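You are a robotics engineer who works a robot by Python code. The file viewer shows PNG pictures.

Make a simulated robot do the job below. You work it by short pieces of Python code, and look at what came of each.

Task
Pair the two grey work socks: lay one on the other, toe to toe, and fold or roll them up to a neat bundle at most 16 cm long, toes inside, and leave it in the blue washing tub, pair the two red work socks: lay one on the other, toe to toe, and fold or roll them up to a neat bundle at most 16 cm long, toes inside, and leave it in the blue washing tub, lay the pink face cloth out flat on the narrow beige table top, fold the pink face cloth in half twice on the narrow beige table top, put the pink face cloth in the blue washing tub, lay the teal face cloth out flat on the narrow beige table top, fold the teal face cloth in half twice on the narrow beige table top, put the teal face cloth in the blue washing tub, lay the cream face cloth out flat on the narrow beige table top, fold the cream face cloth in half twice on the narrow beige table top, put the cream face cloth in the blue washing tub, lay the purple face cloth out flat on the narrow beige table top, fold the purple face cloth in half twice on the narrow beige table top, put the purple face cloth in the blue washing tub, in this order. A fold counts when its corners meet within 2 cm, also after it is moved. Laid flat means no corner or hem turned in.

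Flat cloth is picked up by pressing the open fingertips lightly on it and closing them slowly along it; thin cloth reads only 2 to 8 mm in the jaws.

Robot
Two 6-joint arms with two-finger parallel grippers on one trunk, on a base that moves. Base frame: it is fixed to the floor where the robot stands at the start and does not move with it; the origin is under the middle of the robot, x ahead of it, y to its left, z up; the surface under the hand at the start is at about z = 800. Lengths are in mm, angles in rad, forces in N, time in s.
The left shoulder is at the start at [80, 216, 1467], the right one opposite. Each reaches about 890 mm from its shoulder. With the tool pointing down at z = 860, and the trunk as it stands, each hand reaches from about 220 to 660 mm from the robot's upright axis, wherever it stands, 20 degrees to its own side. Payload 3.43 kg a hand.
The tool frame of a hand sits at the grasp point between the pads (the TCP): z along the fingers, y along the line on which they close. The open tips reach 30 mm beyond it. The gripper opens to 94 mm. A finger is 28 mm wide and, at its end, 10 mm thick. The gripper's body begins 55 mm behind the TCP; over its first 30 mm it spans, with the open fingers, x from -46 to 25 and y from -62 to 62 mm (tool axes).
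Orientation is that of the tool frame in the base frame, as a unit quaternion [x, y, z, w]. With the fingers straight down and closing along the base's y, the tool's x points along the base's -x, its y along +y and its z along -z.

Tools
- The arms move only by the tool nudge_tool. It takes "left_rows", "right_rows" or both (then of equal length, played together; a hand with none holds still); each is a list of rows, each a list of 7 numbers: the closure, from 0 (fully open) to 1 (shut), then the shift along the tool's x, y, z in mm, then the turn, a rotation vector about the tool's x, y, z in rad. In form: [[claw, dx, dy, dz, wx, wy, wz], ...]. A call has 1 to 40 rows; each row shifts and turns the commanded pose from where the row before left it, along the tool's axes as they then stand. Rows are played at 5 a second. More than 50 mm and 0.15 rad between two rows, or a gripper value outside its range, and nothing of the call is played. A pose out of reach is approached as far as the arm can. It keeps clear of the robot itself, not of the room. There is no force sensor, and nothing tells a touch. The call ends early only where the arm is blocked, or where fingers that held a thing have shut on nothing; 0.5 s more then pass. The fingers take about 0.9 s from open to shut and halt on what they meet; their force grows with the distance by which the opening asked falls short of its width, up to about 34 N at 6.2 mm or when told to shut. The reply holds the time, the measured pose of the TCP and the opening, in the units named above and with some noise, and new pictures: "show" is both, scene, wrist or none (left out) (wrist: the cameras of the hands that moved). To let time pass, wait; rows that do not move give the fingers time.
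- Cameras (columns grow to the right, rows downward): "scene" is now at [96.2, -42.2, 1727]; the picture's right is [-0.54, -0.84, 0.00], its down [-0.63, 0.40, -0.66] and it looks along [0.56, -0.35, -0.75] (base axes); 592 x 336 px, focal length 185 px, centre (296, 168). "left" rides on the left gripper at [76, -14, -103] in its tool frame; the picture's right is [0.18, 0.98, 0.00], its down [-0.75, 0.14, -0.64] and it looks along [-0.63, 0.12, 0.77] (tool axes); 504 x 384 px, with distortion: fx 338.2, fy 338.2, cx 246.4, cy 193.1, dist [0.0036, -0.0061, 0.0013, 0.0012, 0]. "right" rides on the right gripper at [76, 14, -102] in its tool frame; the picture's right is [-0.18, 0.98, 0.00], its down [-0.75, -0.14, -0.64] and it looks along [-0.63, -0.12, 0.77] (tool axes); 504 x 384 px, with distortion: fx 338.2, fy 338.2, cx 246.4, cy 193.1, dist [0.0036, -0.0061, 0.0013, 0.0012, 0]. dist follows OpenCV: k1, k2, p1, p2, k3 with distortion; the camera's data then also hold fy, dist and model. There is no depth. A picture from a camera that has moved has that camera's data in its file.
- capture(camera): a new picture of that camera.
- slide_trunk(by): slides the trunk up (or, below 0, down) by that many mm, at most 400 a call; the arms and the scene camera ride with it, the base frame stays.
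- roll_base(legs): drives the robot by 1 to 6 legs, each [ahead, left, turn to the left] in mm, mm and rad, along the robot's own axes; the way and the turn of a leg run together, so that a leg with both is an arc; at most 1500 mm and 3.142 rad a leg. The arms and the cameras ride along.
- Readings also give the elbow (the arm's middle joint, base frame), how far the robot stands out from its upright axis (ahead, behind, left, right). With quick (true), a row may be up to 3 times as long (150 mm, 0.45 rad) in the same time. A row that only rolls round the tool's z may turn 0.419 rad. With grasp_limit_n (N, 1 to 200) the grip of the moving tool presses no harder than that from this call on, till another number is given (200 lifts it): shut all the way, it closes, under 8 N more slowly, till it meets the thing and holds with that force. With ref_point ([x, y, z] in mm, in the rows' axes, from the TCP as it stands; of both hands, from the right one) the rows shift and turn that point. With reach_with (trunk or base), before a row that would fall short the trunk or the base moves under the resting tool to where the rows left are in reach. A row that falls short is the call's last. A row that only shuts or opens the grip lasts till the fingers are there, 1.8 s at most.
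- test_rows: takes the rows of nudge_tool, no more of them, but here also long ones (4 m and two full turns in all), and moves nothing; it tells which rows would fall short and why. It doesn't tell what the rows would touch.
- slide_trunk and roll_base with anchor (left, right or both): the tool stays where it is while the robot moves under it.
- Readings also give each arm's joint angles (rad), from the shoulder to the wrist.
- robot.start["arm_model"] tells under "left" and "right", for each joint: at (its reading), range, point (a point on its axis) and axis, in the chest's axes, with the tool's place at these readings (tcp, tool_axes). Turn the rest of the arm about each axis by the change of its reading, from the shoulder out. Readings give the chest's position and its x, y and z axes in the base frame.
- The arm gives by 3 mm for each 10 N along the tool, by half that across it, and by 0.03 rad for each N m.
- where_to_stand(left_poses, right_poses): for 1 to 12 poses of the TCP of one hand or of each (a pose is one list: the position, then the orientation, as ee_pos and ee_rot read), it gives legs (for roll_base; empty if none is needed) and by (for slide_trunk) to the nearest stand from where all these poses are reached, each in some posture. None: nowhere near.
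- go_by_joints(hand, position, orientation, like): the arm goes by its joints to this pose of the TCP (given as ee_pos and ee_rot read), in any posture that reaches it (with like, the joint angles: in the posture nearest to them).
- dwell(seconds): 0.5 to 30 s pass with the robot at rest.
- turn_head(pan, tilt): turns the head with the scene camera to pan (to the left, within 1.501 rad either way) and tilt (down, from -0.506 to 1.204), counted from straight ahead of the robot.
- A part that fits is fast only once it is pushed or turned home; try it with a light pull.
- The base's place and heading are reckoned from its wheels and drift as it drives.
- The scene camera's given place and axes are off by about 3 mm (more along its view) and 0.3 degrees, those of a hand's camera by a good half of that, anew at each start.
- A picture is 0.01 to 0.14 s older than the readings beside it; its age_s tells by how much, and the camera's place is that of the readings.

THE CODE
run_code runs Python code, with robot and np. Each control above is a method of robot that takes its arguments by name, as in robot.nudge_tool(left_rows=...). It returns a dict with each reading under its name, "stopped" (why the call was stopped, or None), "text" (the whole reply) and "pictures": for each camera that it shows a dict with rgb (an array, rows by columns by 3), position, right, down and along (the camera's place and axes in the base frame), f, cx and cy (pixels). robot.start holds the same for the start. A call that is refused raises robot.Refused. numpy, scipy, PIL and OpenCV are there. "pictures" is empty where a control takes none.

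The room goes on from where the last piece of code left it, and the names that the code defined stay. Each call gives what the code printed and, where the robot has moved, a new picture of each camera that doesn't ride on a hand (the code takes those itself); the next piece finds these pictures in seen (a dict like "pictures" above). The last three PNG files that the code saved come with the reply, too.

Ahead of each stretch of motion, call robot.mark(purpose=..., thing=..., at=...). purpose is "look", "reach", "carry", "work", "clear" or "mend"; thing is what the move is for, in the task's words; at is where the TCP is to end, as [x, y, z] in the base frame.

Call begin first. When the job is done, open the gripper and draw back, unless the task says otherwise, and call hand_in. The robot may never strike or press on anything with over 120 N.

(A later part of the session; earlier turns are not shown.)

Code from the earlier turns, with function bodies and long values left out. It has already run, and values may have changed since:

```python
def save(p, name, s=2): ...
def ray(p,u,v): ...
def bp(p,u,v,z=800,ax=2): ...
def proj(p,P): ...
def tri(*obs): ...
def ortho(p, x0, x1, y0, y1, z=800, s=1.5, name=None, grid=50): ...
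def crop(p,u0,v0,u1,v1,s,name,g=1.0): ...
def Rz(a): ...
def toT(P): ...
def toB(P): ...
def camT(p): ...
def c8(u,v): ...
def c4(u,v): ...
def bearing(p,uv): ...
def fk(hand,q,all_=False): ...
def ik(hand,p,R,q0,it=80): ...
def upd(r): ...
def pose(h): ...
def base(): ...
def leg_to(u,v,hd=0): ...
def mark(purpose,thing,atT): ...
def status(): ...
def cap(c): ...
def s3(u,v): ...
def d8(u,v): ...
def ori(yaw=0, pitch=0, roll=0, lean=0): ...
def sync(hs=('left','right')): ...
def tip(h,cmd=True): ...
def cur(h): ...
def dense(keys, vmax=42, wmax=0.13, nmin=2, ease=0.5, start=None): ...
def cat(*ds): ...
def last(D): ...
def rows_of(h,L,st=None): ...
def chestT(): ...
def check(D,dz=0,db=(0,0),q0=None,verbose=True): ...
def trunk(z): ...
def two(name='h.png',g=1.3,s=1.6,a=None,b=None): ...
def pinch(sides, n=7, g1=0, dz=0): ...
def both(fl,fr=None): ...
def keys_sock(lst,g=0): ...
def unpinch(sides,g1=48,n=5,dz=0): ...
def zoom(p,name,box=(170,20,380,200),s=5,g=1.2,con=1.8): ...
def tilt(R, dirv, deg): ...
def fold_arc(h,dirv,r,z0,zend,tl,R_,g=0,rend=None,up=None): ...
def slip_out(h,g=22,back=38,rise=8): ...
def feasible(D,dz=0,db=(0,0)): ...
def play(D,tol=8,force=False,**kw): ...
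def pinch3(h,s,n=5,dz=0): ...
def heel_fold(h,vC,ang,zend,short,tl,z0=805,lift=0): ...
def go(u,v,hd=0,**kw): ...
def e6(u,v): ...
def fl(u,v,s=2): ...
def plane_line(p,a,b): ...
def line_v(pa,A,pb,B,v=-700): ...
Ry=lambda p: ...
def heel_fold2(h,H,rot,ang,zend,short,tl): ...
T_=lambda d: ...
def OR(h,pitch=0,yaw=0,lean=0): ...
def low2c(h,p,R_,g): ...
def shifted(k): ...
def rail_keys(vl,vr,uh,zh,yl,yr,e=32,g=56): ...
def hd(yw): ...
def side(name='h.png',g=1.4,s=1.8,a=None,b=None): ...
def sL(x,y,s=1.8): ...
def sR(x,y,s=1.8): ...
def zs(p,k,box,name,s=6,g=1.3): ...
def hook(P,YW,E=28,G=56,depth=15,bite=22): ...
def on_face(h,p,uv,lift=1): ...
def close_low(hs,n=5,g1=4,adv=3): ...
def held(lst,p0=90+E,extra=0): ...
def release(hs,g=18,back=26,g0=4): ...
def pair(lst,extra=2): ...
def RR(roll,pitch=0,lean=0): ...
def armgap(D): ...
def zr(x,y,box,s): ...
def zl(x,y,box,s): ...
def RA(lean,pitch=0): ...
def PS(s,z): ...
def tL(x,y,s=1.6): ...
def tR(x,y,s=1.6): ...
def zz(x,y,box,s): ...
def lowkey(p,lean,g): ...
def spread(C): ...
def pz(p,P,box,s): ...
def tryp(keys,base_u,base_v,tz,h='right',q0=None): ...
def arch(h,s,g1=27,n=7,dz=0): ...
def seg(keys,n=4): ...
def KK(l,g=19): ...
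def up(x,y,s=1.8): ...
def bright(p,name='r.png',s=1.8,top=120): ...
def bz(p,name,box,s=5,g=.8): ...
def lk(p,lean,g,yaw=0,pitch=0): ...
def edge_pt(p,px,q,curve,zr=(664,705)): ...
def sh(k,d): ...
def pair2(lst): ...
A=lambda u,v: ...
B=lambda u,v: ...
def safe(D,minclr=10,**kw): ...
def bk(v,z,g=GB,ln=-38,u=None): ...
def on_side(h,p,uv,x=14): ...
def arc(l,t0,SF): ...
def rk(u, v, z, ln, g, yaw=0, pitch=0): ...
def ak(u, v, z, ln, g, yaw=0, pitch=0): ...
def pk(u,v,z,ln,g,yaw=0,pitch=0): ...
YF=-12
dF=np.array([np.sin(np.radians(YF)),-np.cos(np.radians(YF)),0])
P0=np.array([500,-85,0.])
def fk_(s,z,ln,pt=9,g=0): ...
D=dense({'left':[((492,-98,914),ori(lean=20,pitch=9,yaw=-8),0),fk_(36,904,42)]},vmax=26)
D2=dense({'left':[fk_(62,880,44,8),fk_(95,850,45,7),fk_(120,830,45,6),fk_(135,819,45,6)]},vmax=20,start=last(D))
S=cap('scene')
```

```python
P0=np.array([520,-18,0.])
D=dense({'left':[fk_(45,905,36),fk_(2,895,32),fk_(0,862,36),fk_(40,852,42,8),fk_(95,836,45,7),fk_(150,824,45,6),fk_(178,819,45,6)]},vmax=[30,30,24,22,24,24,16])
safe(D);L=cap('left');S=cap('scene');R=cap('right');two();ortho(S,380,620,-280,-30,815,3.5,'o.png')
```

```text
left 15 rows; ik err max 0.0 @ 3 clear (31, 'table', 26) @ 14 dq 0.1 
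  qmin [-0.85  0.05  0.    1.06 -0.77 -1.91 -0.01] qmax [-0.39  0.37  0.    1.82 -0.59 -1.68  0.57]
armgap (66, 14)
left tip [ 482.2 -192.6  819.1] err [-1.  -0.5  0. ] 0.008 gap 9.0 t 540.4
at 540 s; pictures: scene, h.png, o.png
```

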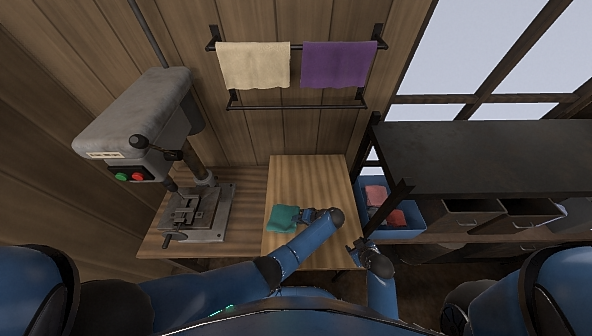

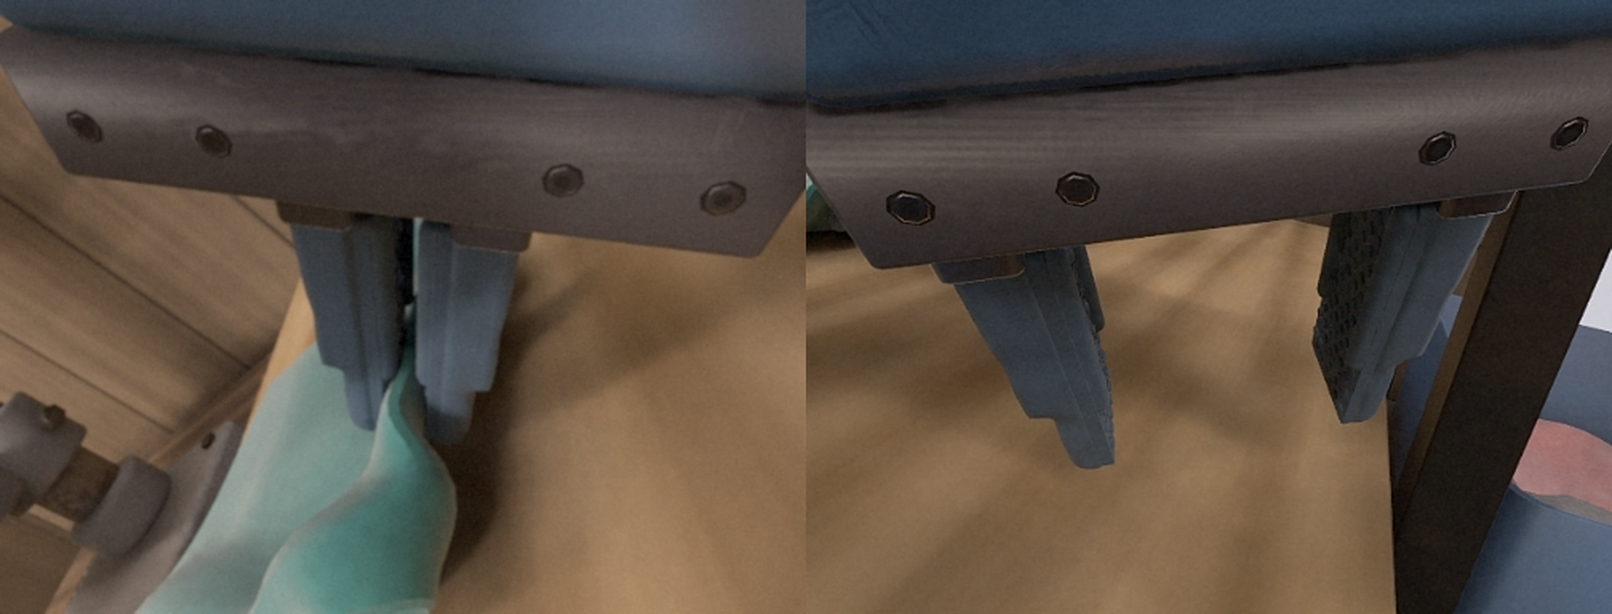

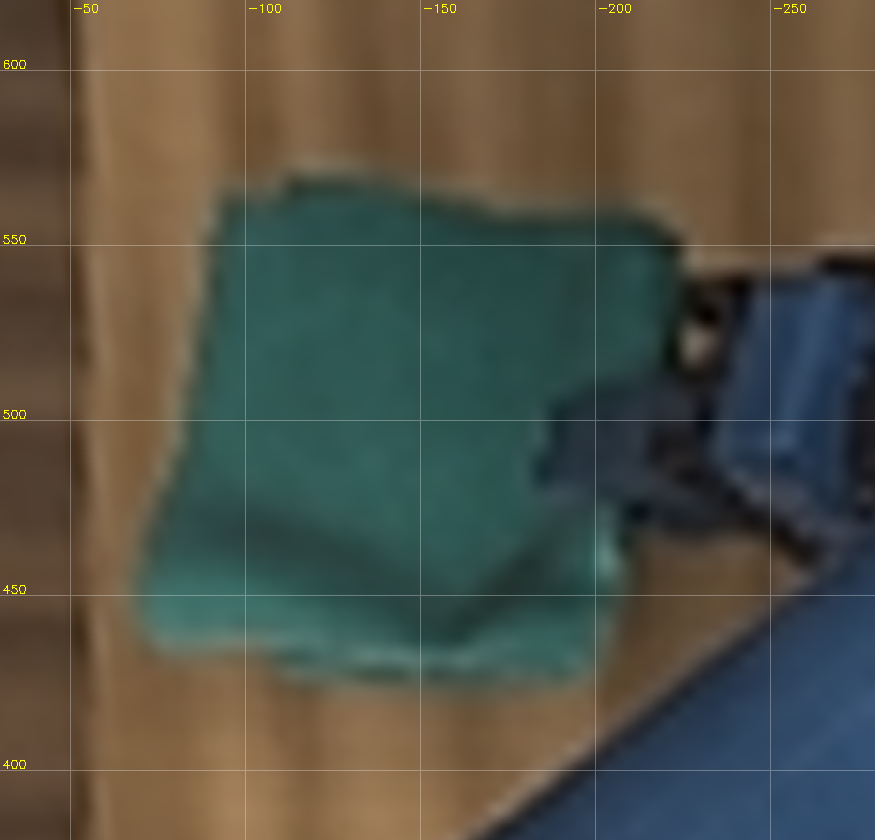

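```python
t,R_,_=cur('left');yu=R_[:,1]*np.sign(R_[2,1]);g=28;t1=t+yu*(g-9)/2;b=dF
D={'left':[(t+yu*(g-9)/4,R_,g*.7),(t1,R_,g),(t1+b*5+[0,0,.5],R_,g),(t1+b*18+[0,0,3],R_,g),(t1+b*32+[0,0,8],R_,g),(t1+b*42+[0,0,22],R_,g)]}
OB2=(np.array([500,-45,868.]),ori(yaw=-35,pitch=22,lean=-8),80)
D=cat(D,dense({'left':[((478,-215,885),ori(lean=32,pitch=12,yaw=-12),34),((490,-125,898),ori(lean=10,pitch=18,yaw=-22),55),OB2]},start=last(D),vmax=38))
safe(D);L=cap('left');S=cap('scene');bright(L);ortho(S,380,620,-280,-30,815,3.5,'o.png')
```

```text
left 16 rows; ik err max 0.0 @ 2 clear (34, 'table', 26) @ 0 dq 0.23 
  qmin [-0.91 -0.08  0.    1.03 -0.71 -1.91 -0.58] qmax [ 0.07  0.43  0.    2.04  0.34 -1.62  0.58]
armgap (55, 4)
left tip [500.  -45.7 867.9] err [-0.1 -0.5 -0.1] 0.01 gap 79.9 t 544.0
at 544 s; pictures: scene, r.png, o.png
```

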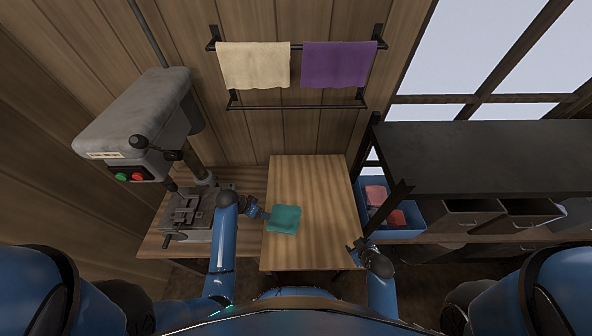

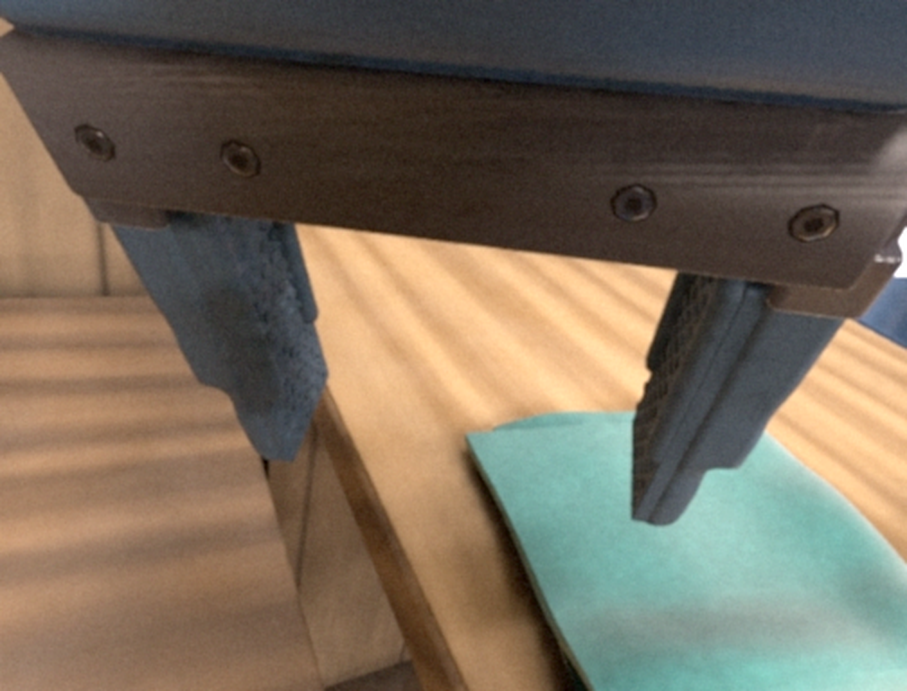

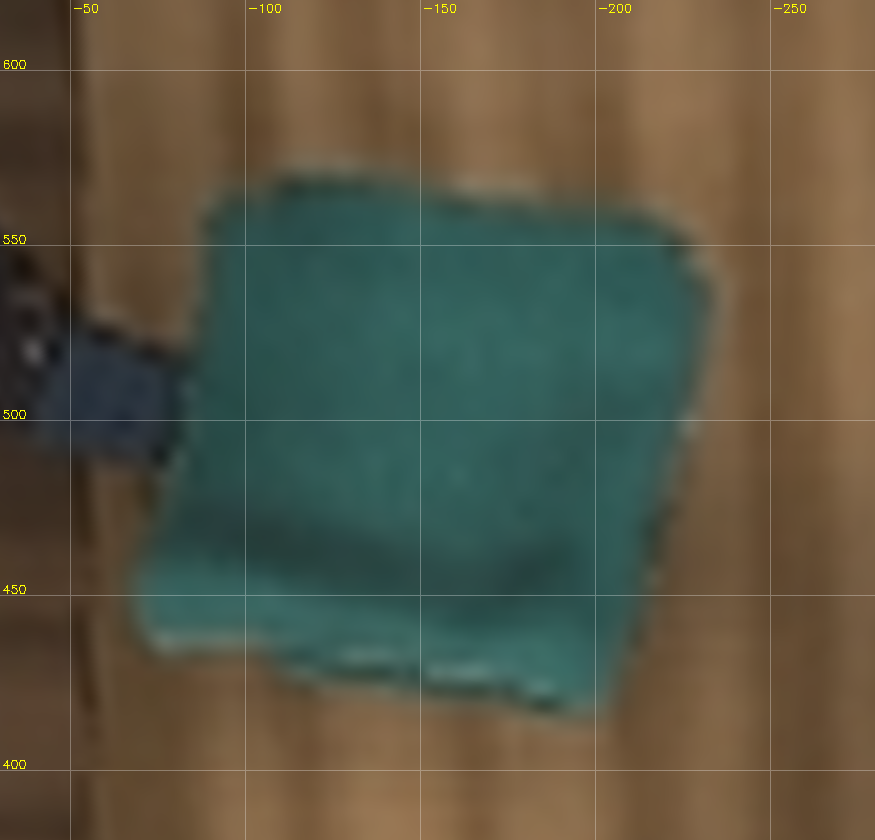

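```python
bxa=(140,0,270,170);zoom(L,'z.png',bxa,7,con=2.0);ortho(L,480,600,-180,-60,812,7,'o.png',grid=20);La1=L
```

```text
at 544 s; pictures: z.png, o.png
```

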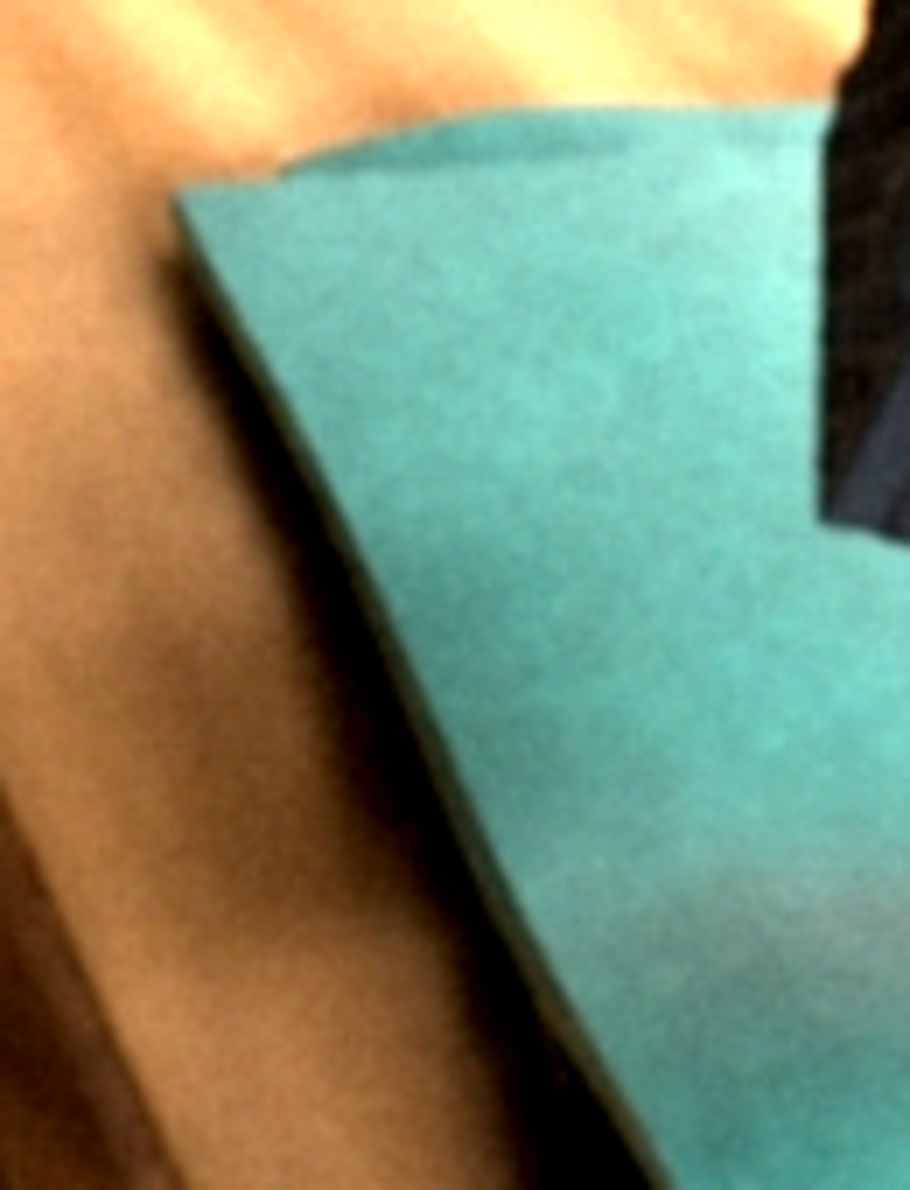

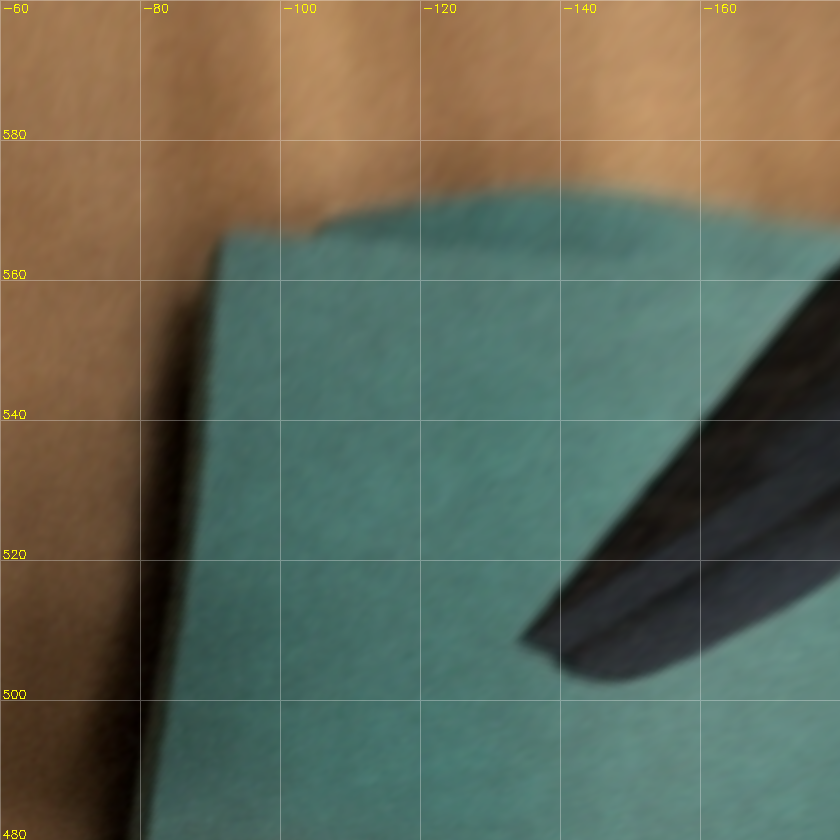

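```python
YF=-11;dF=np.array([np.sin(np.radians(YF)),-np.cos(np.radians(YF)),0]);eF=np.array([np.cos(np.radians(YF)),np.sin(np.radians(YF)),0]);Pe=np.array([536,-86,0.]);PB=7
def bk2(s,z,g,ln=-22,pt=PB): return lk(Pe+dF*s+[0,0,z],ln,g,YF,pt)
D=dense({'left':[bk2(-28,822,62,-36,12),bk2(-16,809,56,-38,PB)]},vmax=[26,12])
safe(D);L=cap('left');bright(L);bz(L,'z.png',(150,0,330,200),5)
```

```text
left 10 rows; ik err max 0.0 @ 1 clear (80, 'table', 24) @ 9 dq 0.09 
  qmin [ 0.08 -0.03  0.    1.39  0.38 -1.65 -0.53] qmax [ 0.13  0.19  0.    1.89  0.67 -1.61 -0.2 ]
armgap (318, 0)
left tip [534.7 -92.  826. ] err [-0.2 -0.1 -0.2] 0.003 gap 58.0 t 546.3
at 546 s; pictures: scene, r.png, z.png
```

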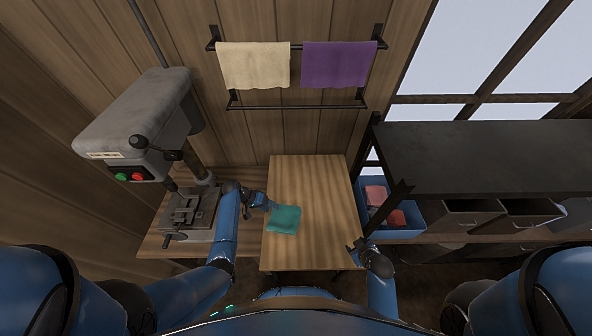

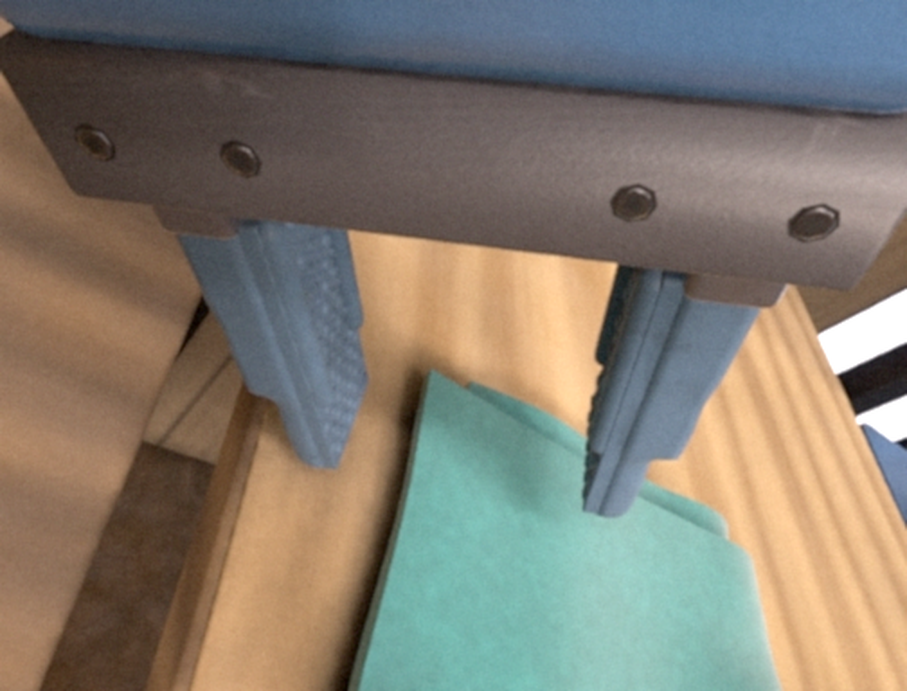

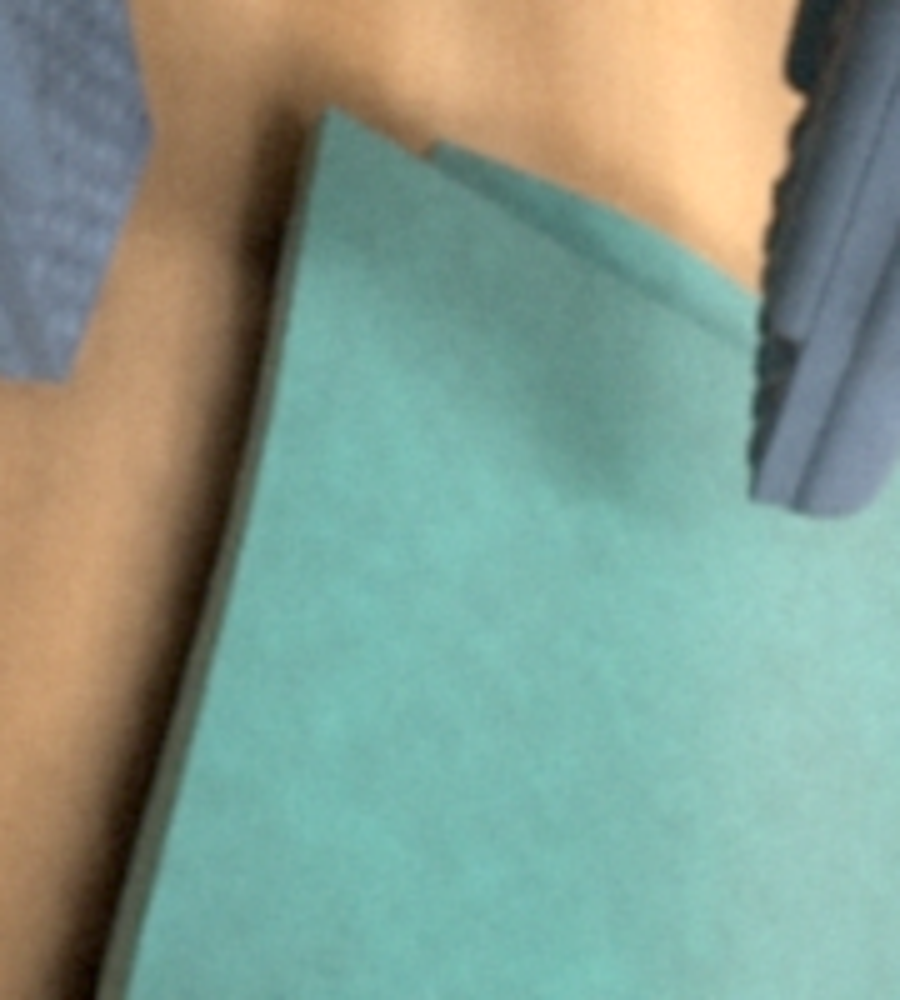

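```python
bxb=(150,0,330,200)
print('L1',tri((La1,*zz(175,190,bxa,7)),(L,*zz(332,105,bxb,5))))
print('L2',tri((La1,*zz(285,167,bxa,7)),(L,*zz(440,139,bxb,5))))
```

```text
L1 (array([568.08070238, -92.44551947, 810.90622455]), [array([0.6, 0.1]), array([-0.6, -0.6])])
L2 (array([ 580.8314917 , -115.70971184,  800.45375708]), [array([ 0.5, -0. ]), array([-0.6, -0.4])])
at 546 s; pictures: none, as the robot has not moved
```

```python
PB=5
D=dense({'left':[bk2(-7,806.5,40,-28,PB),bk2(6,806.5,32,-28,PB),bk2(14,812,28,-30,PB),bk2(16,815,26,-32,PB)]},vmax=8)
Ls=[]
for f in(.33,.66,1,1):
    g_=26+(3-26)*f;k=bk2(16+f,815+1.5*f,g_,-32,PB);Ls.append((k[0],k[1],g_ if f<1 else 0))
safe(cat(D,{'left':Ls}));L=cap('left');bright(L)
```

```text
left 10 rows; ik err max 0.0 @ 2 clear (69, 'table', 24) @ 5 dq 0.1 
  qmin [-0.01  0.18  0.    1.42  0.5  -1.64 -0.2 ] qmax [ 0.08  0.19  0.    1.45  0.6  -1.62 -0.13]
armgap (312, 4)
left tip [ 532.6 -104.6  817.4] err [ 0.1 -0.7  0.2] 0.008 gap 3.6 t 548.6
at 549 s; pictures: scene, r.png
```

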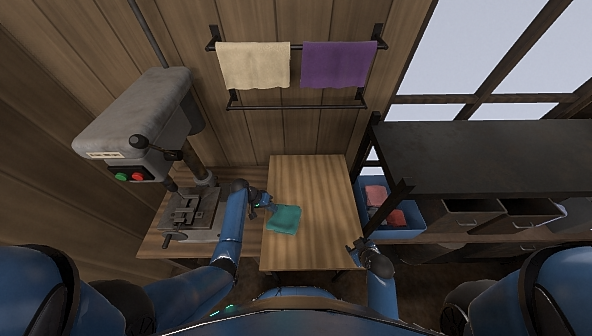

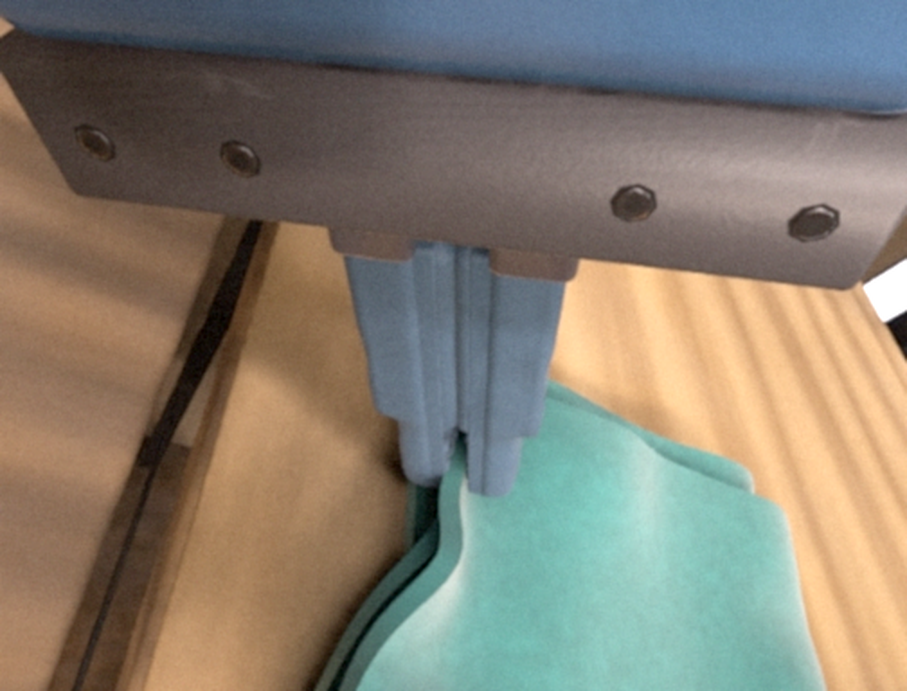

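```python
bxc=(200,0,340,160);bz(L,'z.png',bxc,7,.7)
print('L3 edge?',[bp(L,*up(408,q),z).round(1) for q in(490,540) for z in(806,)])
```

```text
L3 edge? [array([523.6, -96.8, 806. ]), array([511.2, -97.8, 806. ])]
at 549 s; pictures: z.png
```

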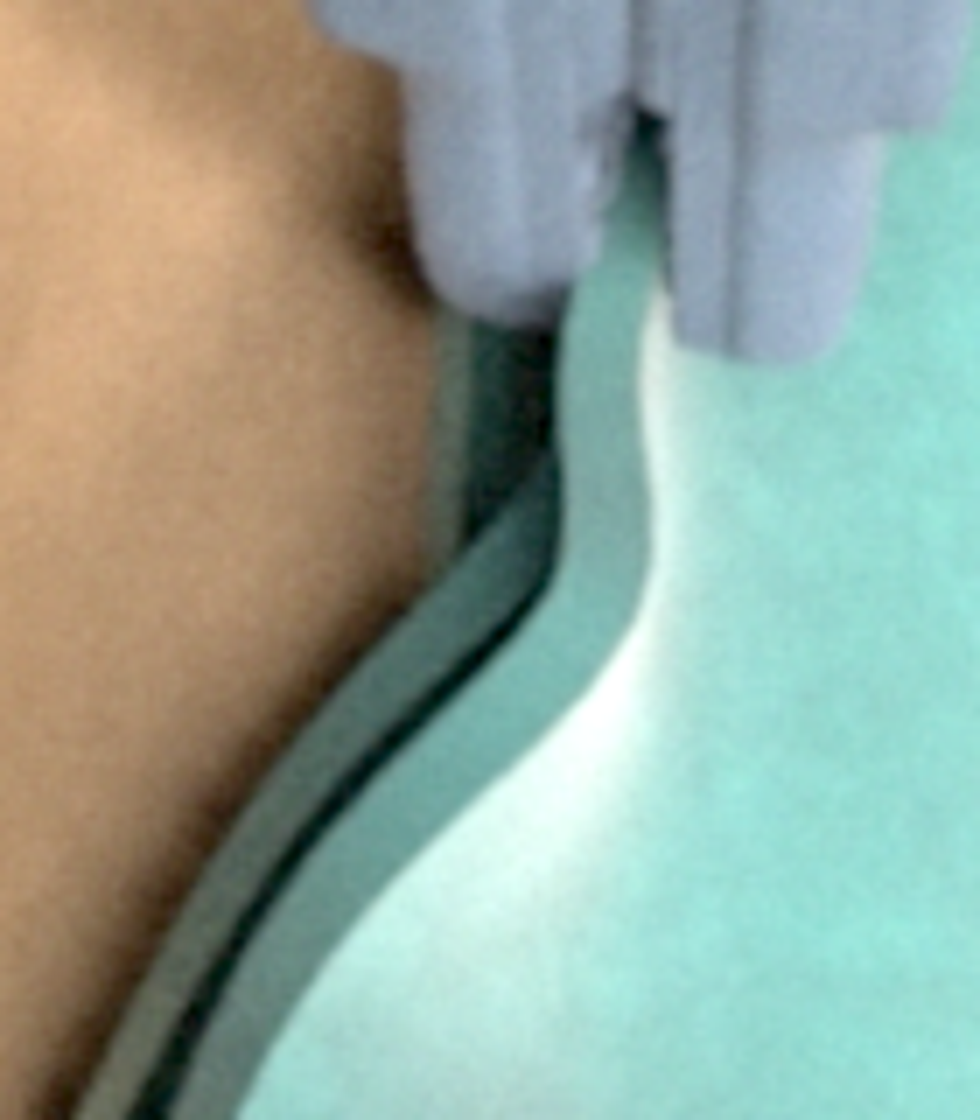

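```python
def tk(s,z,ln,g=0,pt=None,e=0): return (Pe+dF*s+eF*e+[0,0,z],ori(yaw=YF,lean=ln,pitch=PB if pt is None else pt),g)
D=dense({'left':[tk(19,832,-32),tk(27,850,-30)]},vmax=12)
safe(D);La=cap('left')
D=dense({'left':[tk(39,848,-34),tk(42,836,-42),tk(41,824,-46)]},vmax=12)
safe(D);L=cap('left');S=cap('scene');two(a=La,b=L);ortho(S,380,620,-280,-30,815,3.5,'o.png')
```

```text
left 4 rows; ik err max 0.0 @ 2 clear (75, 'table', 24) @ 0 dq 0.05 
  qmin [-0.    0.18  0.    1.43  0.54 -1.71 -0.16] qmax [ 0.03  0.19  0.    1.54  0.57 -1.65 -0.08]
armgap (314, 3)
left tip [ 530.7 -112.8  849.5] err [-0.1 -0.2 -0.6] 0.007 gap 3.6 t 549.8
left 5 rows; ik err max 0.0 @ 2 clear (46, 'table', 24) @ 4 dq 0.1 
  qmin [-0.01  0.18  0.    1.29  0.56 -1.7  -0.24] qmax [ 0.08  0.22  0.    1.54  0.8  -1.63 -0.08]
armgap (310, 0)
left tip [ 527.6 -126.3  824.3] err [-0.7 -0.1  0.3] 0.007 gap 3.2 t 551.3
at 551 s; pictures: scene, h.png, o.png
```

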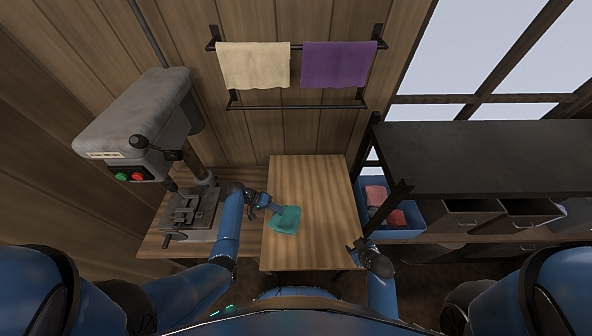

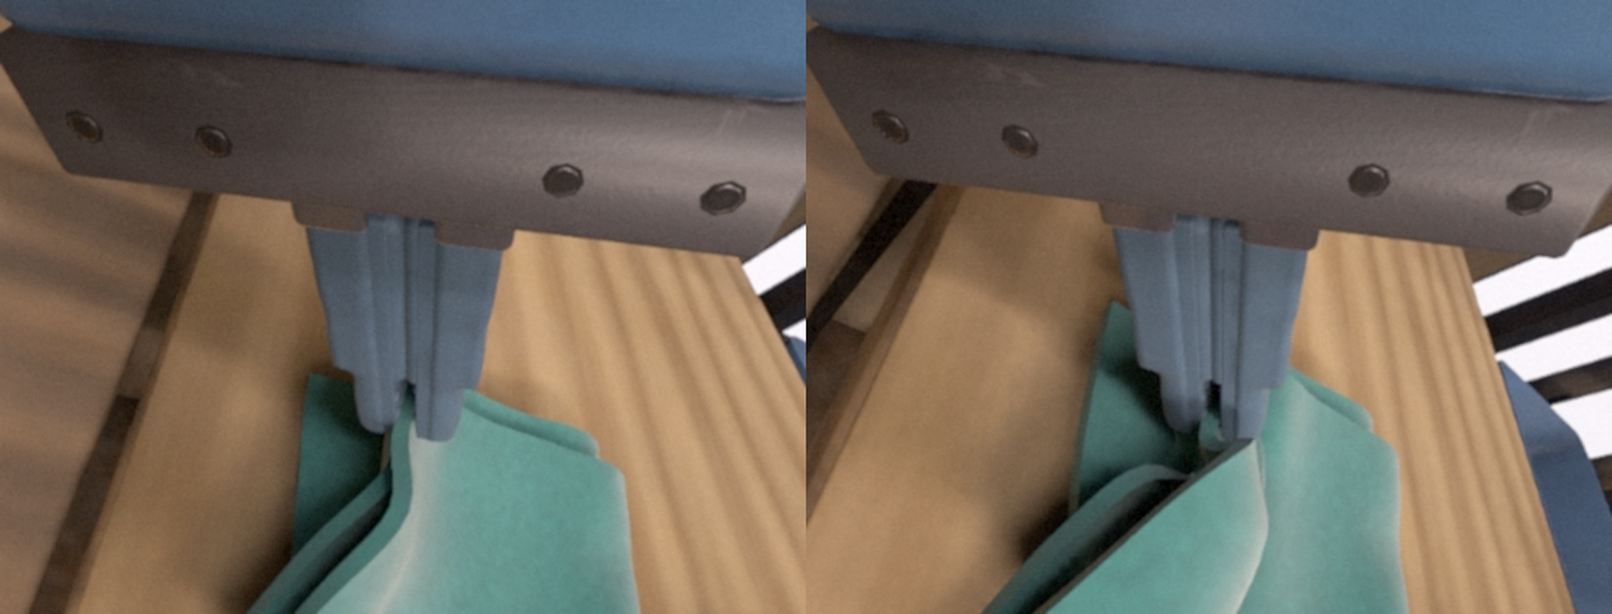

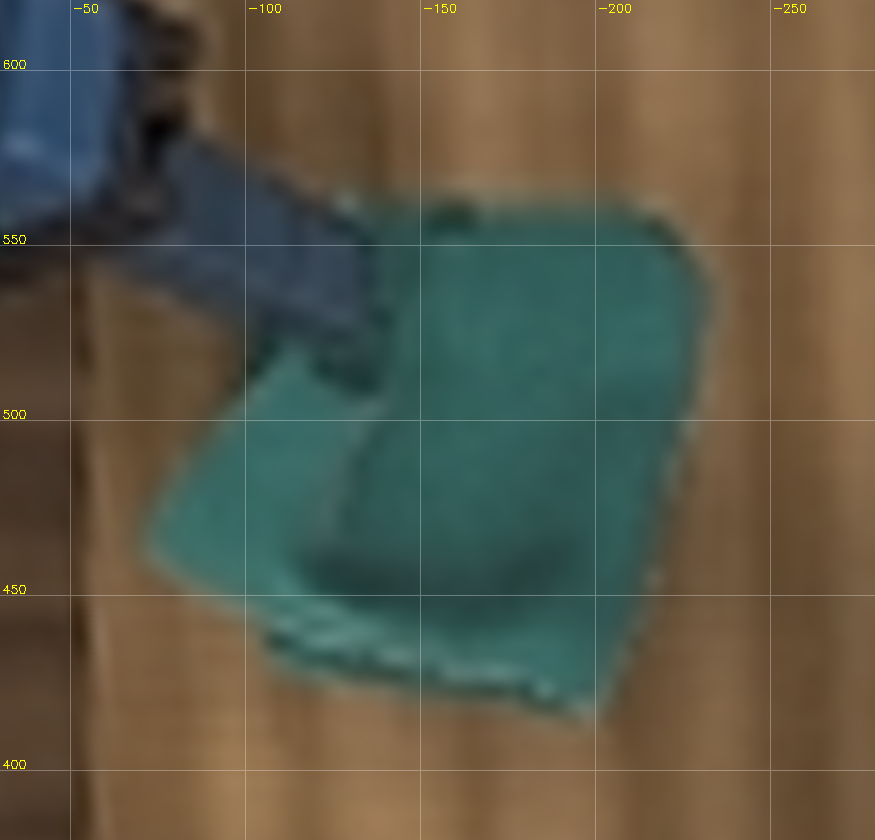

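```python
bz(La,'z.png',(180,0,350,170),6,.7);bz(L,'z2.png',(180,0,350,200),6,.7)
print('L3 corner',tri((La,*tL(310,374)),(L,*tR(1114,301))))
print('L3 edge',[bp(La,*tL(*q),807).round(1) for q in((300,430),(293,540))])
```

```text
L3 corner (array([552.63531177, -96.41061524, 810.25636134]), [array([-0.6, -1.6]), array([0.3, 2. ])])
L3 edge [array([534. , -96.5, 807. ]), array([500.3, -99.5, 807. ])]
at 551 s; pictures: z.png, z2.png
```

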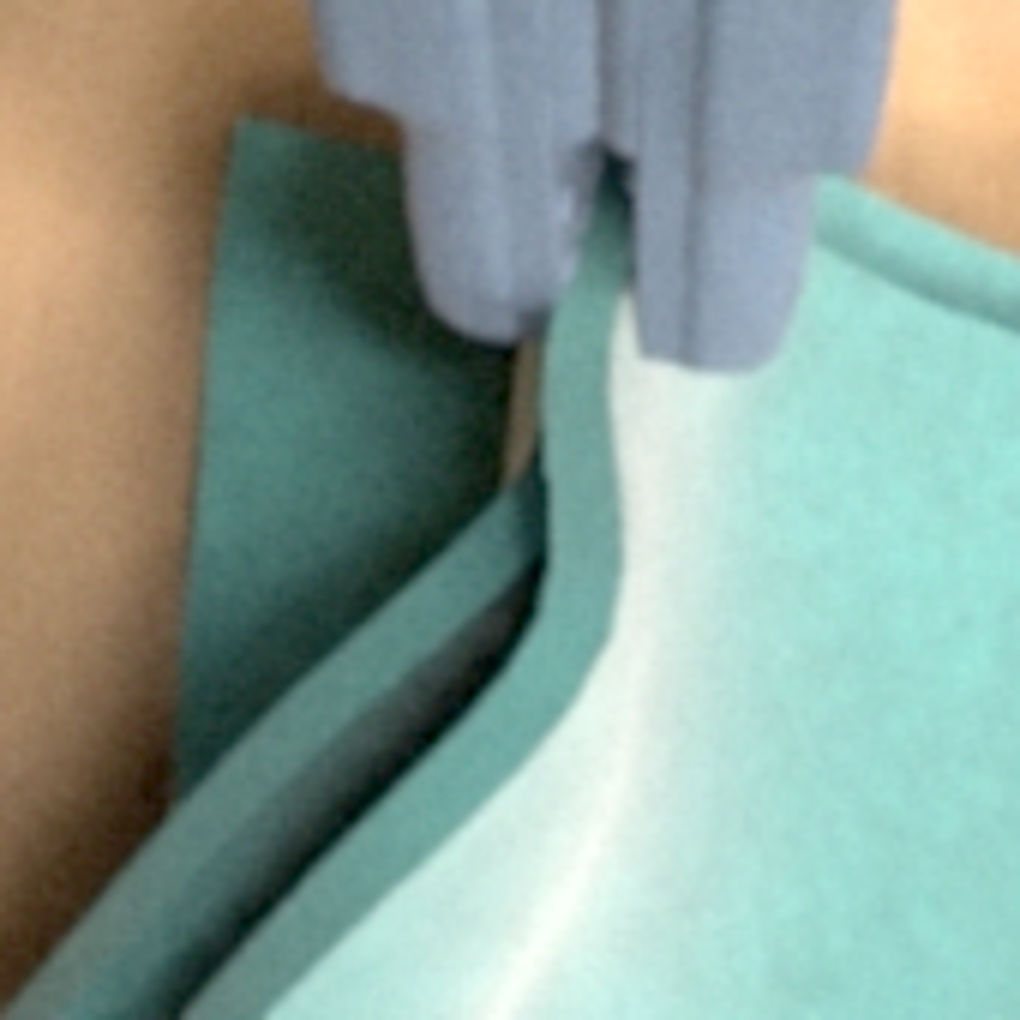

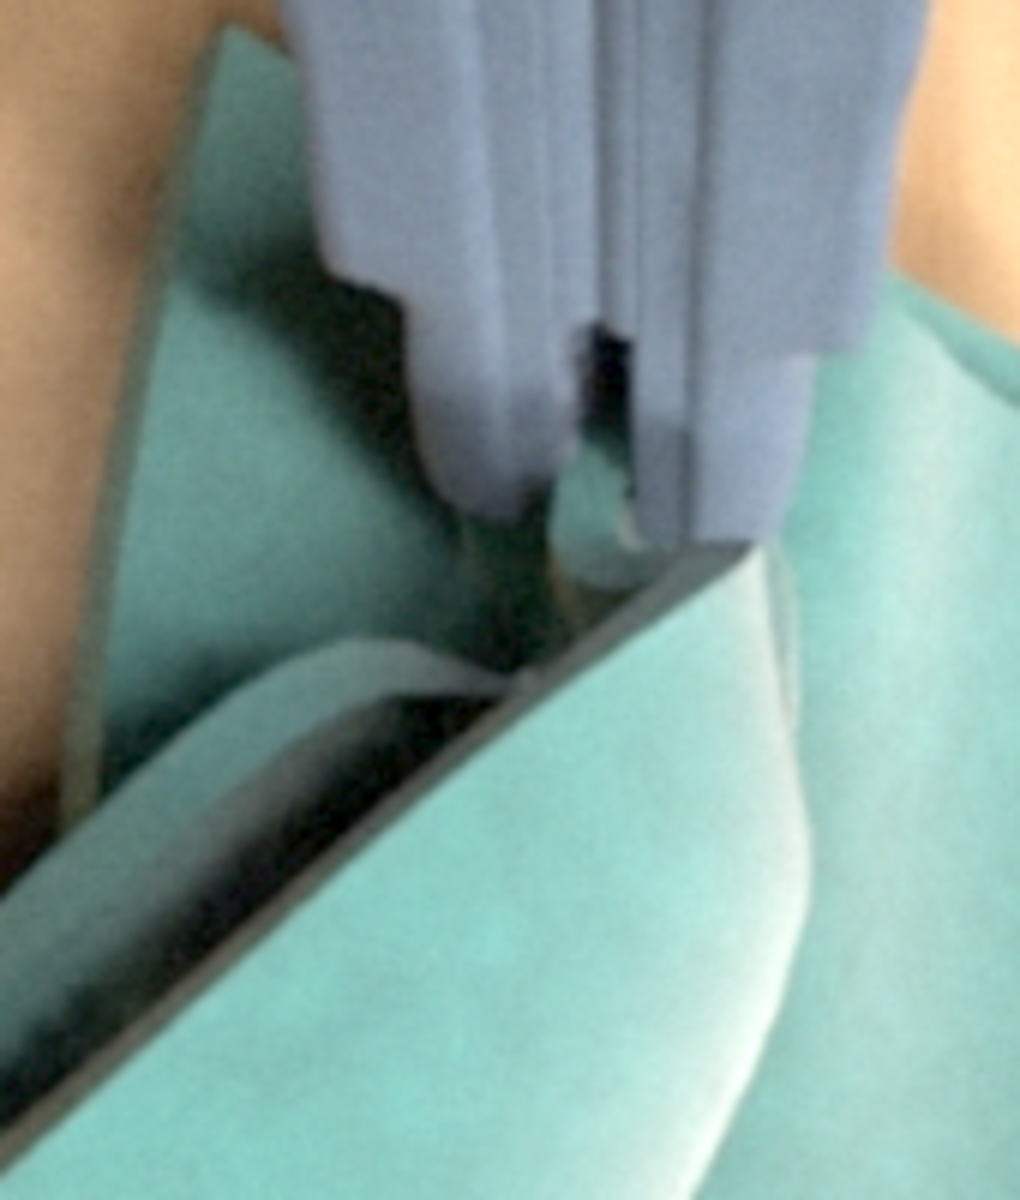

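```python
D=dense({'left':[tk(34,850,-36),tk(60,888,-22,0,8),tk(100,914,-8,0,11),tk(145,920,2,0,12),tk(195,900,8,0,11),tk(240,865,10,0,8),tk(264,834,10,0,6)]},vmax=26)
safe(D);L=cap('left');S=cap('scene');R=cap('right');two();ortho(S,370,640,-420,-40,808,2.6,'o.png')
```

```text
left 15 rows; ik err max 0.0 @ 3 clear (61, 'table', 24) @ 0 dq 0.14 
  qmin [-0.85  0.14  0.    1.14 -0.23 -1.84 -0.19] qmax [ 0.07  0.48  0.    1.85  0.74 -1.64  0.64]
armgap (44, 14)
left tip [ 485.1 -346.   834. ] err [-0.6 -0.7  0. ] 0.004 gap 2.9 t 554.7
at 555 s; pictures: scene, h.png, o.png
```

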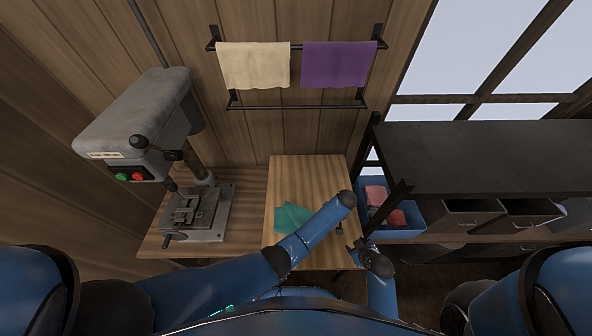

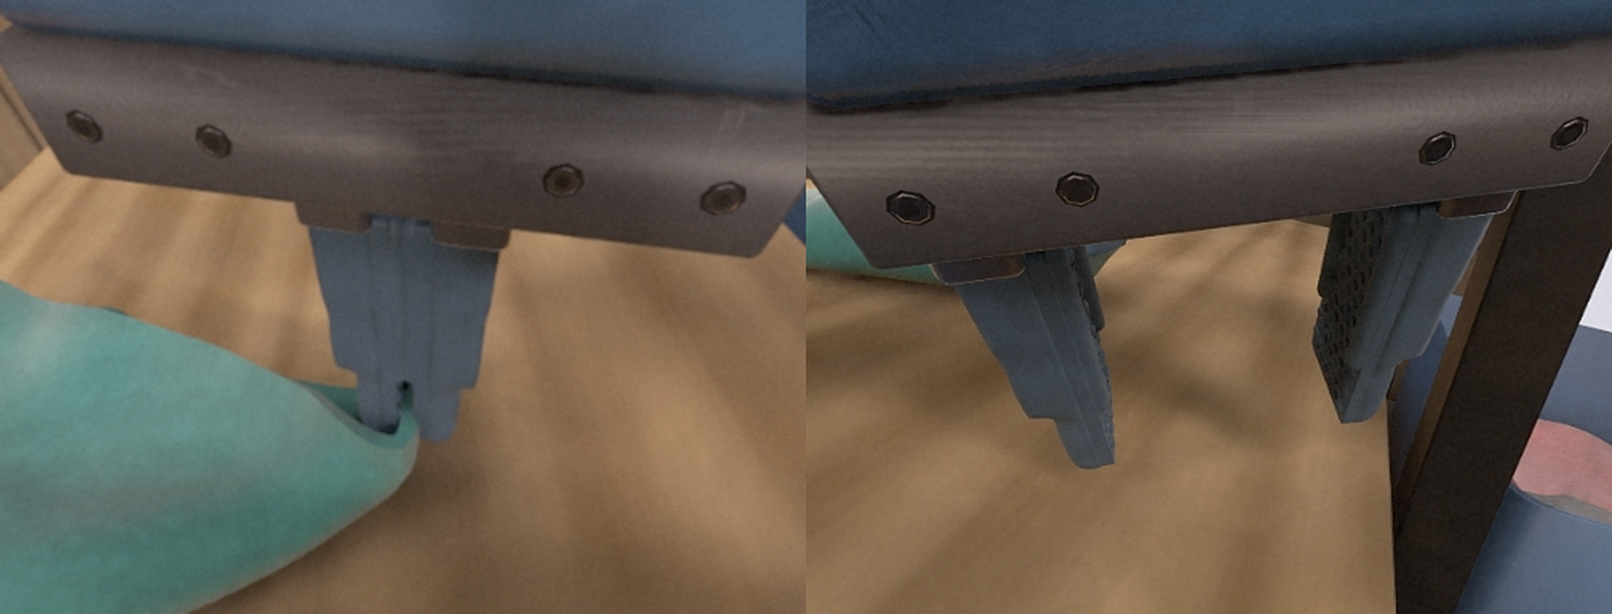

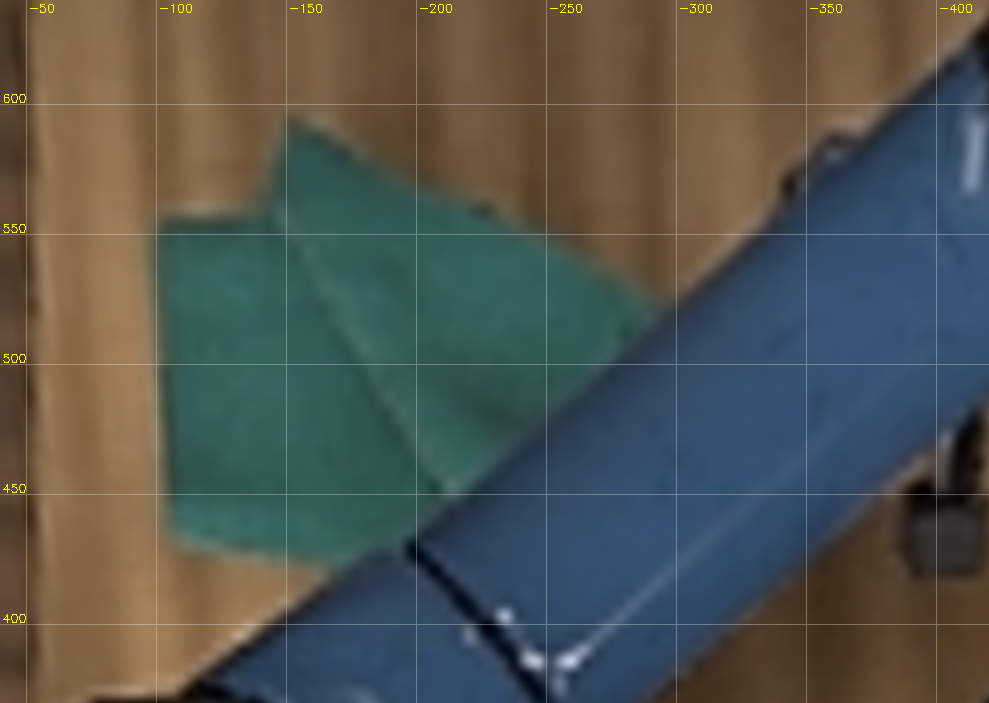

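```python
Rl=ori(yaw=-14,lean=10,pitch=5)
D=dense({'left':[((481,-351,820),Rl,0),((480,-353,810.5),Rl,0)]},vmax=10)
t=D['left'][-1][0];yu=Rl[:,1];b=np.array([np.sin(np.radians(-14)),-np.cos(np.radians(-14)),0])
D=cat(D,{'left':[(t+b*3,Rl,14),(t+b*9+[0,0,2],Rl,26),(t+b*11+[0,0,14],Rl,32),(t+b*9+[0,0,36],Rl,36)]})
OB3=(np.array([535,-95,885.]),ori(yaw=-50,pitch=18),70)
D=cat(D,dense({'left':[((490,-300,895),ori(yaw=-20,lean=6,pitch=12),45),((515,-190,905),ori(yaw=-36,pitch=16),60),OB3]},start=last(D),vmax=38))
safe(D);L=cap('left');S=cap('scene');R=cap('right');two();ortho(S,370,640,-420,-40,808,2.6,'o.png')
```

```text
left 17 rows; ik err max 0.0 @ 3 clear (74, 'post', 21) @ 6 dq 0.23 
  qmin [-0.88  0.09  0.    1.01 -0.2  -1.75 -0.69] qmax [-0.13  0.52  0.    1.88  0.21 -1.56  0.63]
armgap (28, 5)
left tip [534.7 -95.3 884.8] err [-0.4 -0.3 -0.2] 0.004 gap 71.3 t 558.7
at 559 s; pictures: scene, h.png, o.png
```

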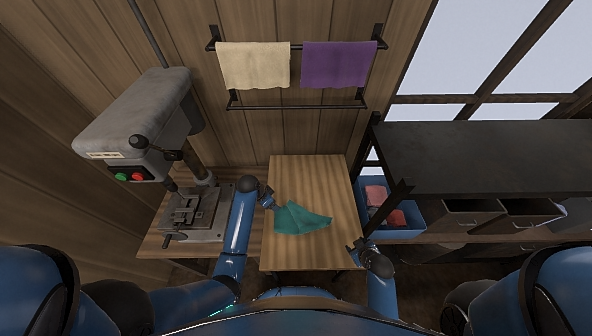

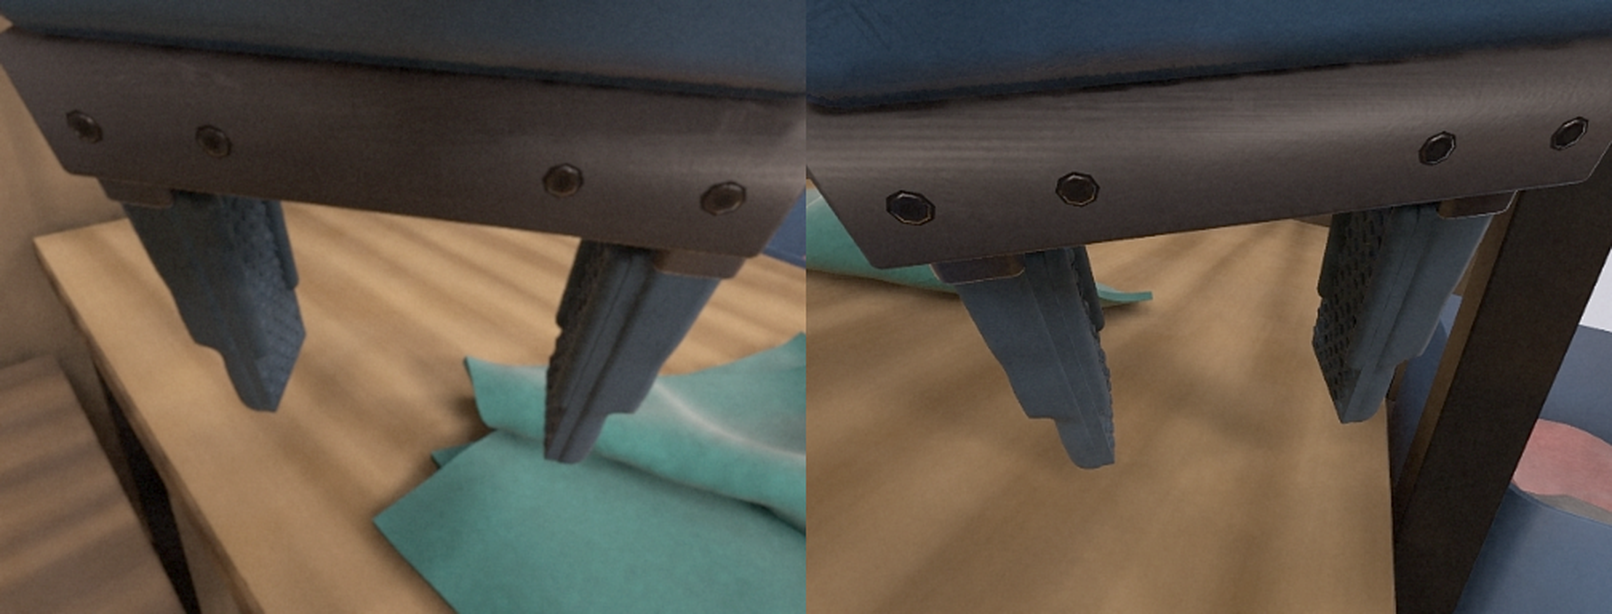

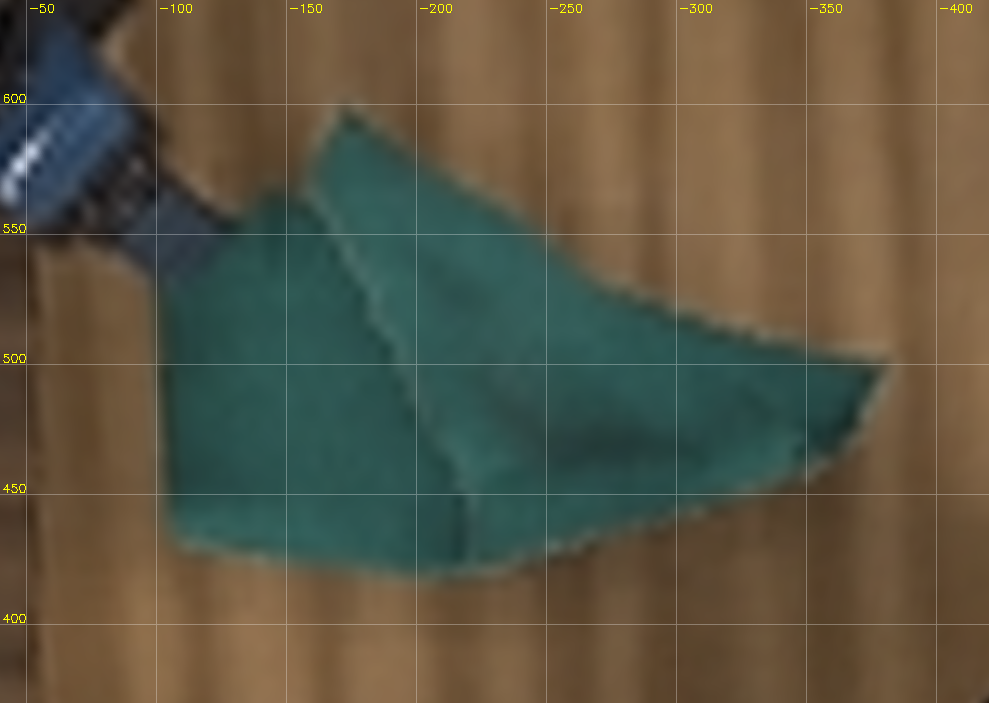

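```python
crop(S,268,192,340,240,15,'c.png',1.3);bz(L,'z.png',(0,60,280,200),4,.8);bz(R,'z2.png',(260,170,504,240),5,.8);Ls1=L;Rs1=R;Ss1=S
```

```text
at 559 s; pictures: c.png, z.png, z2.png
```

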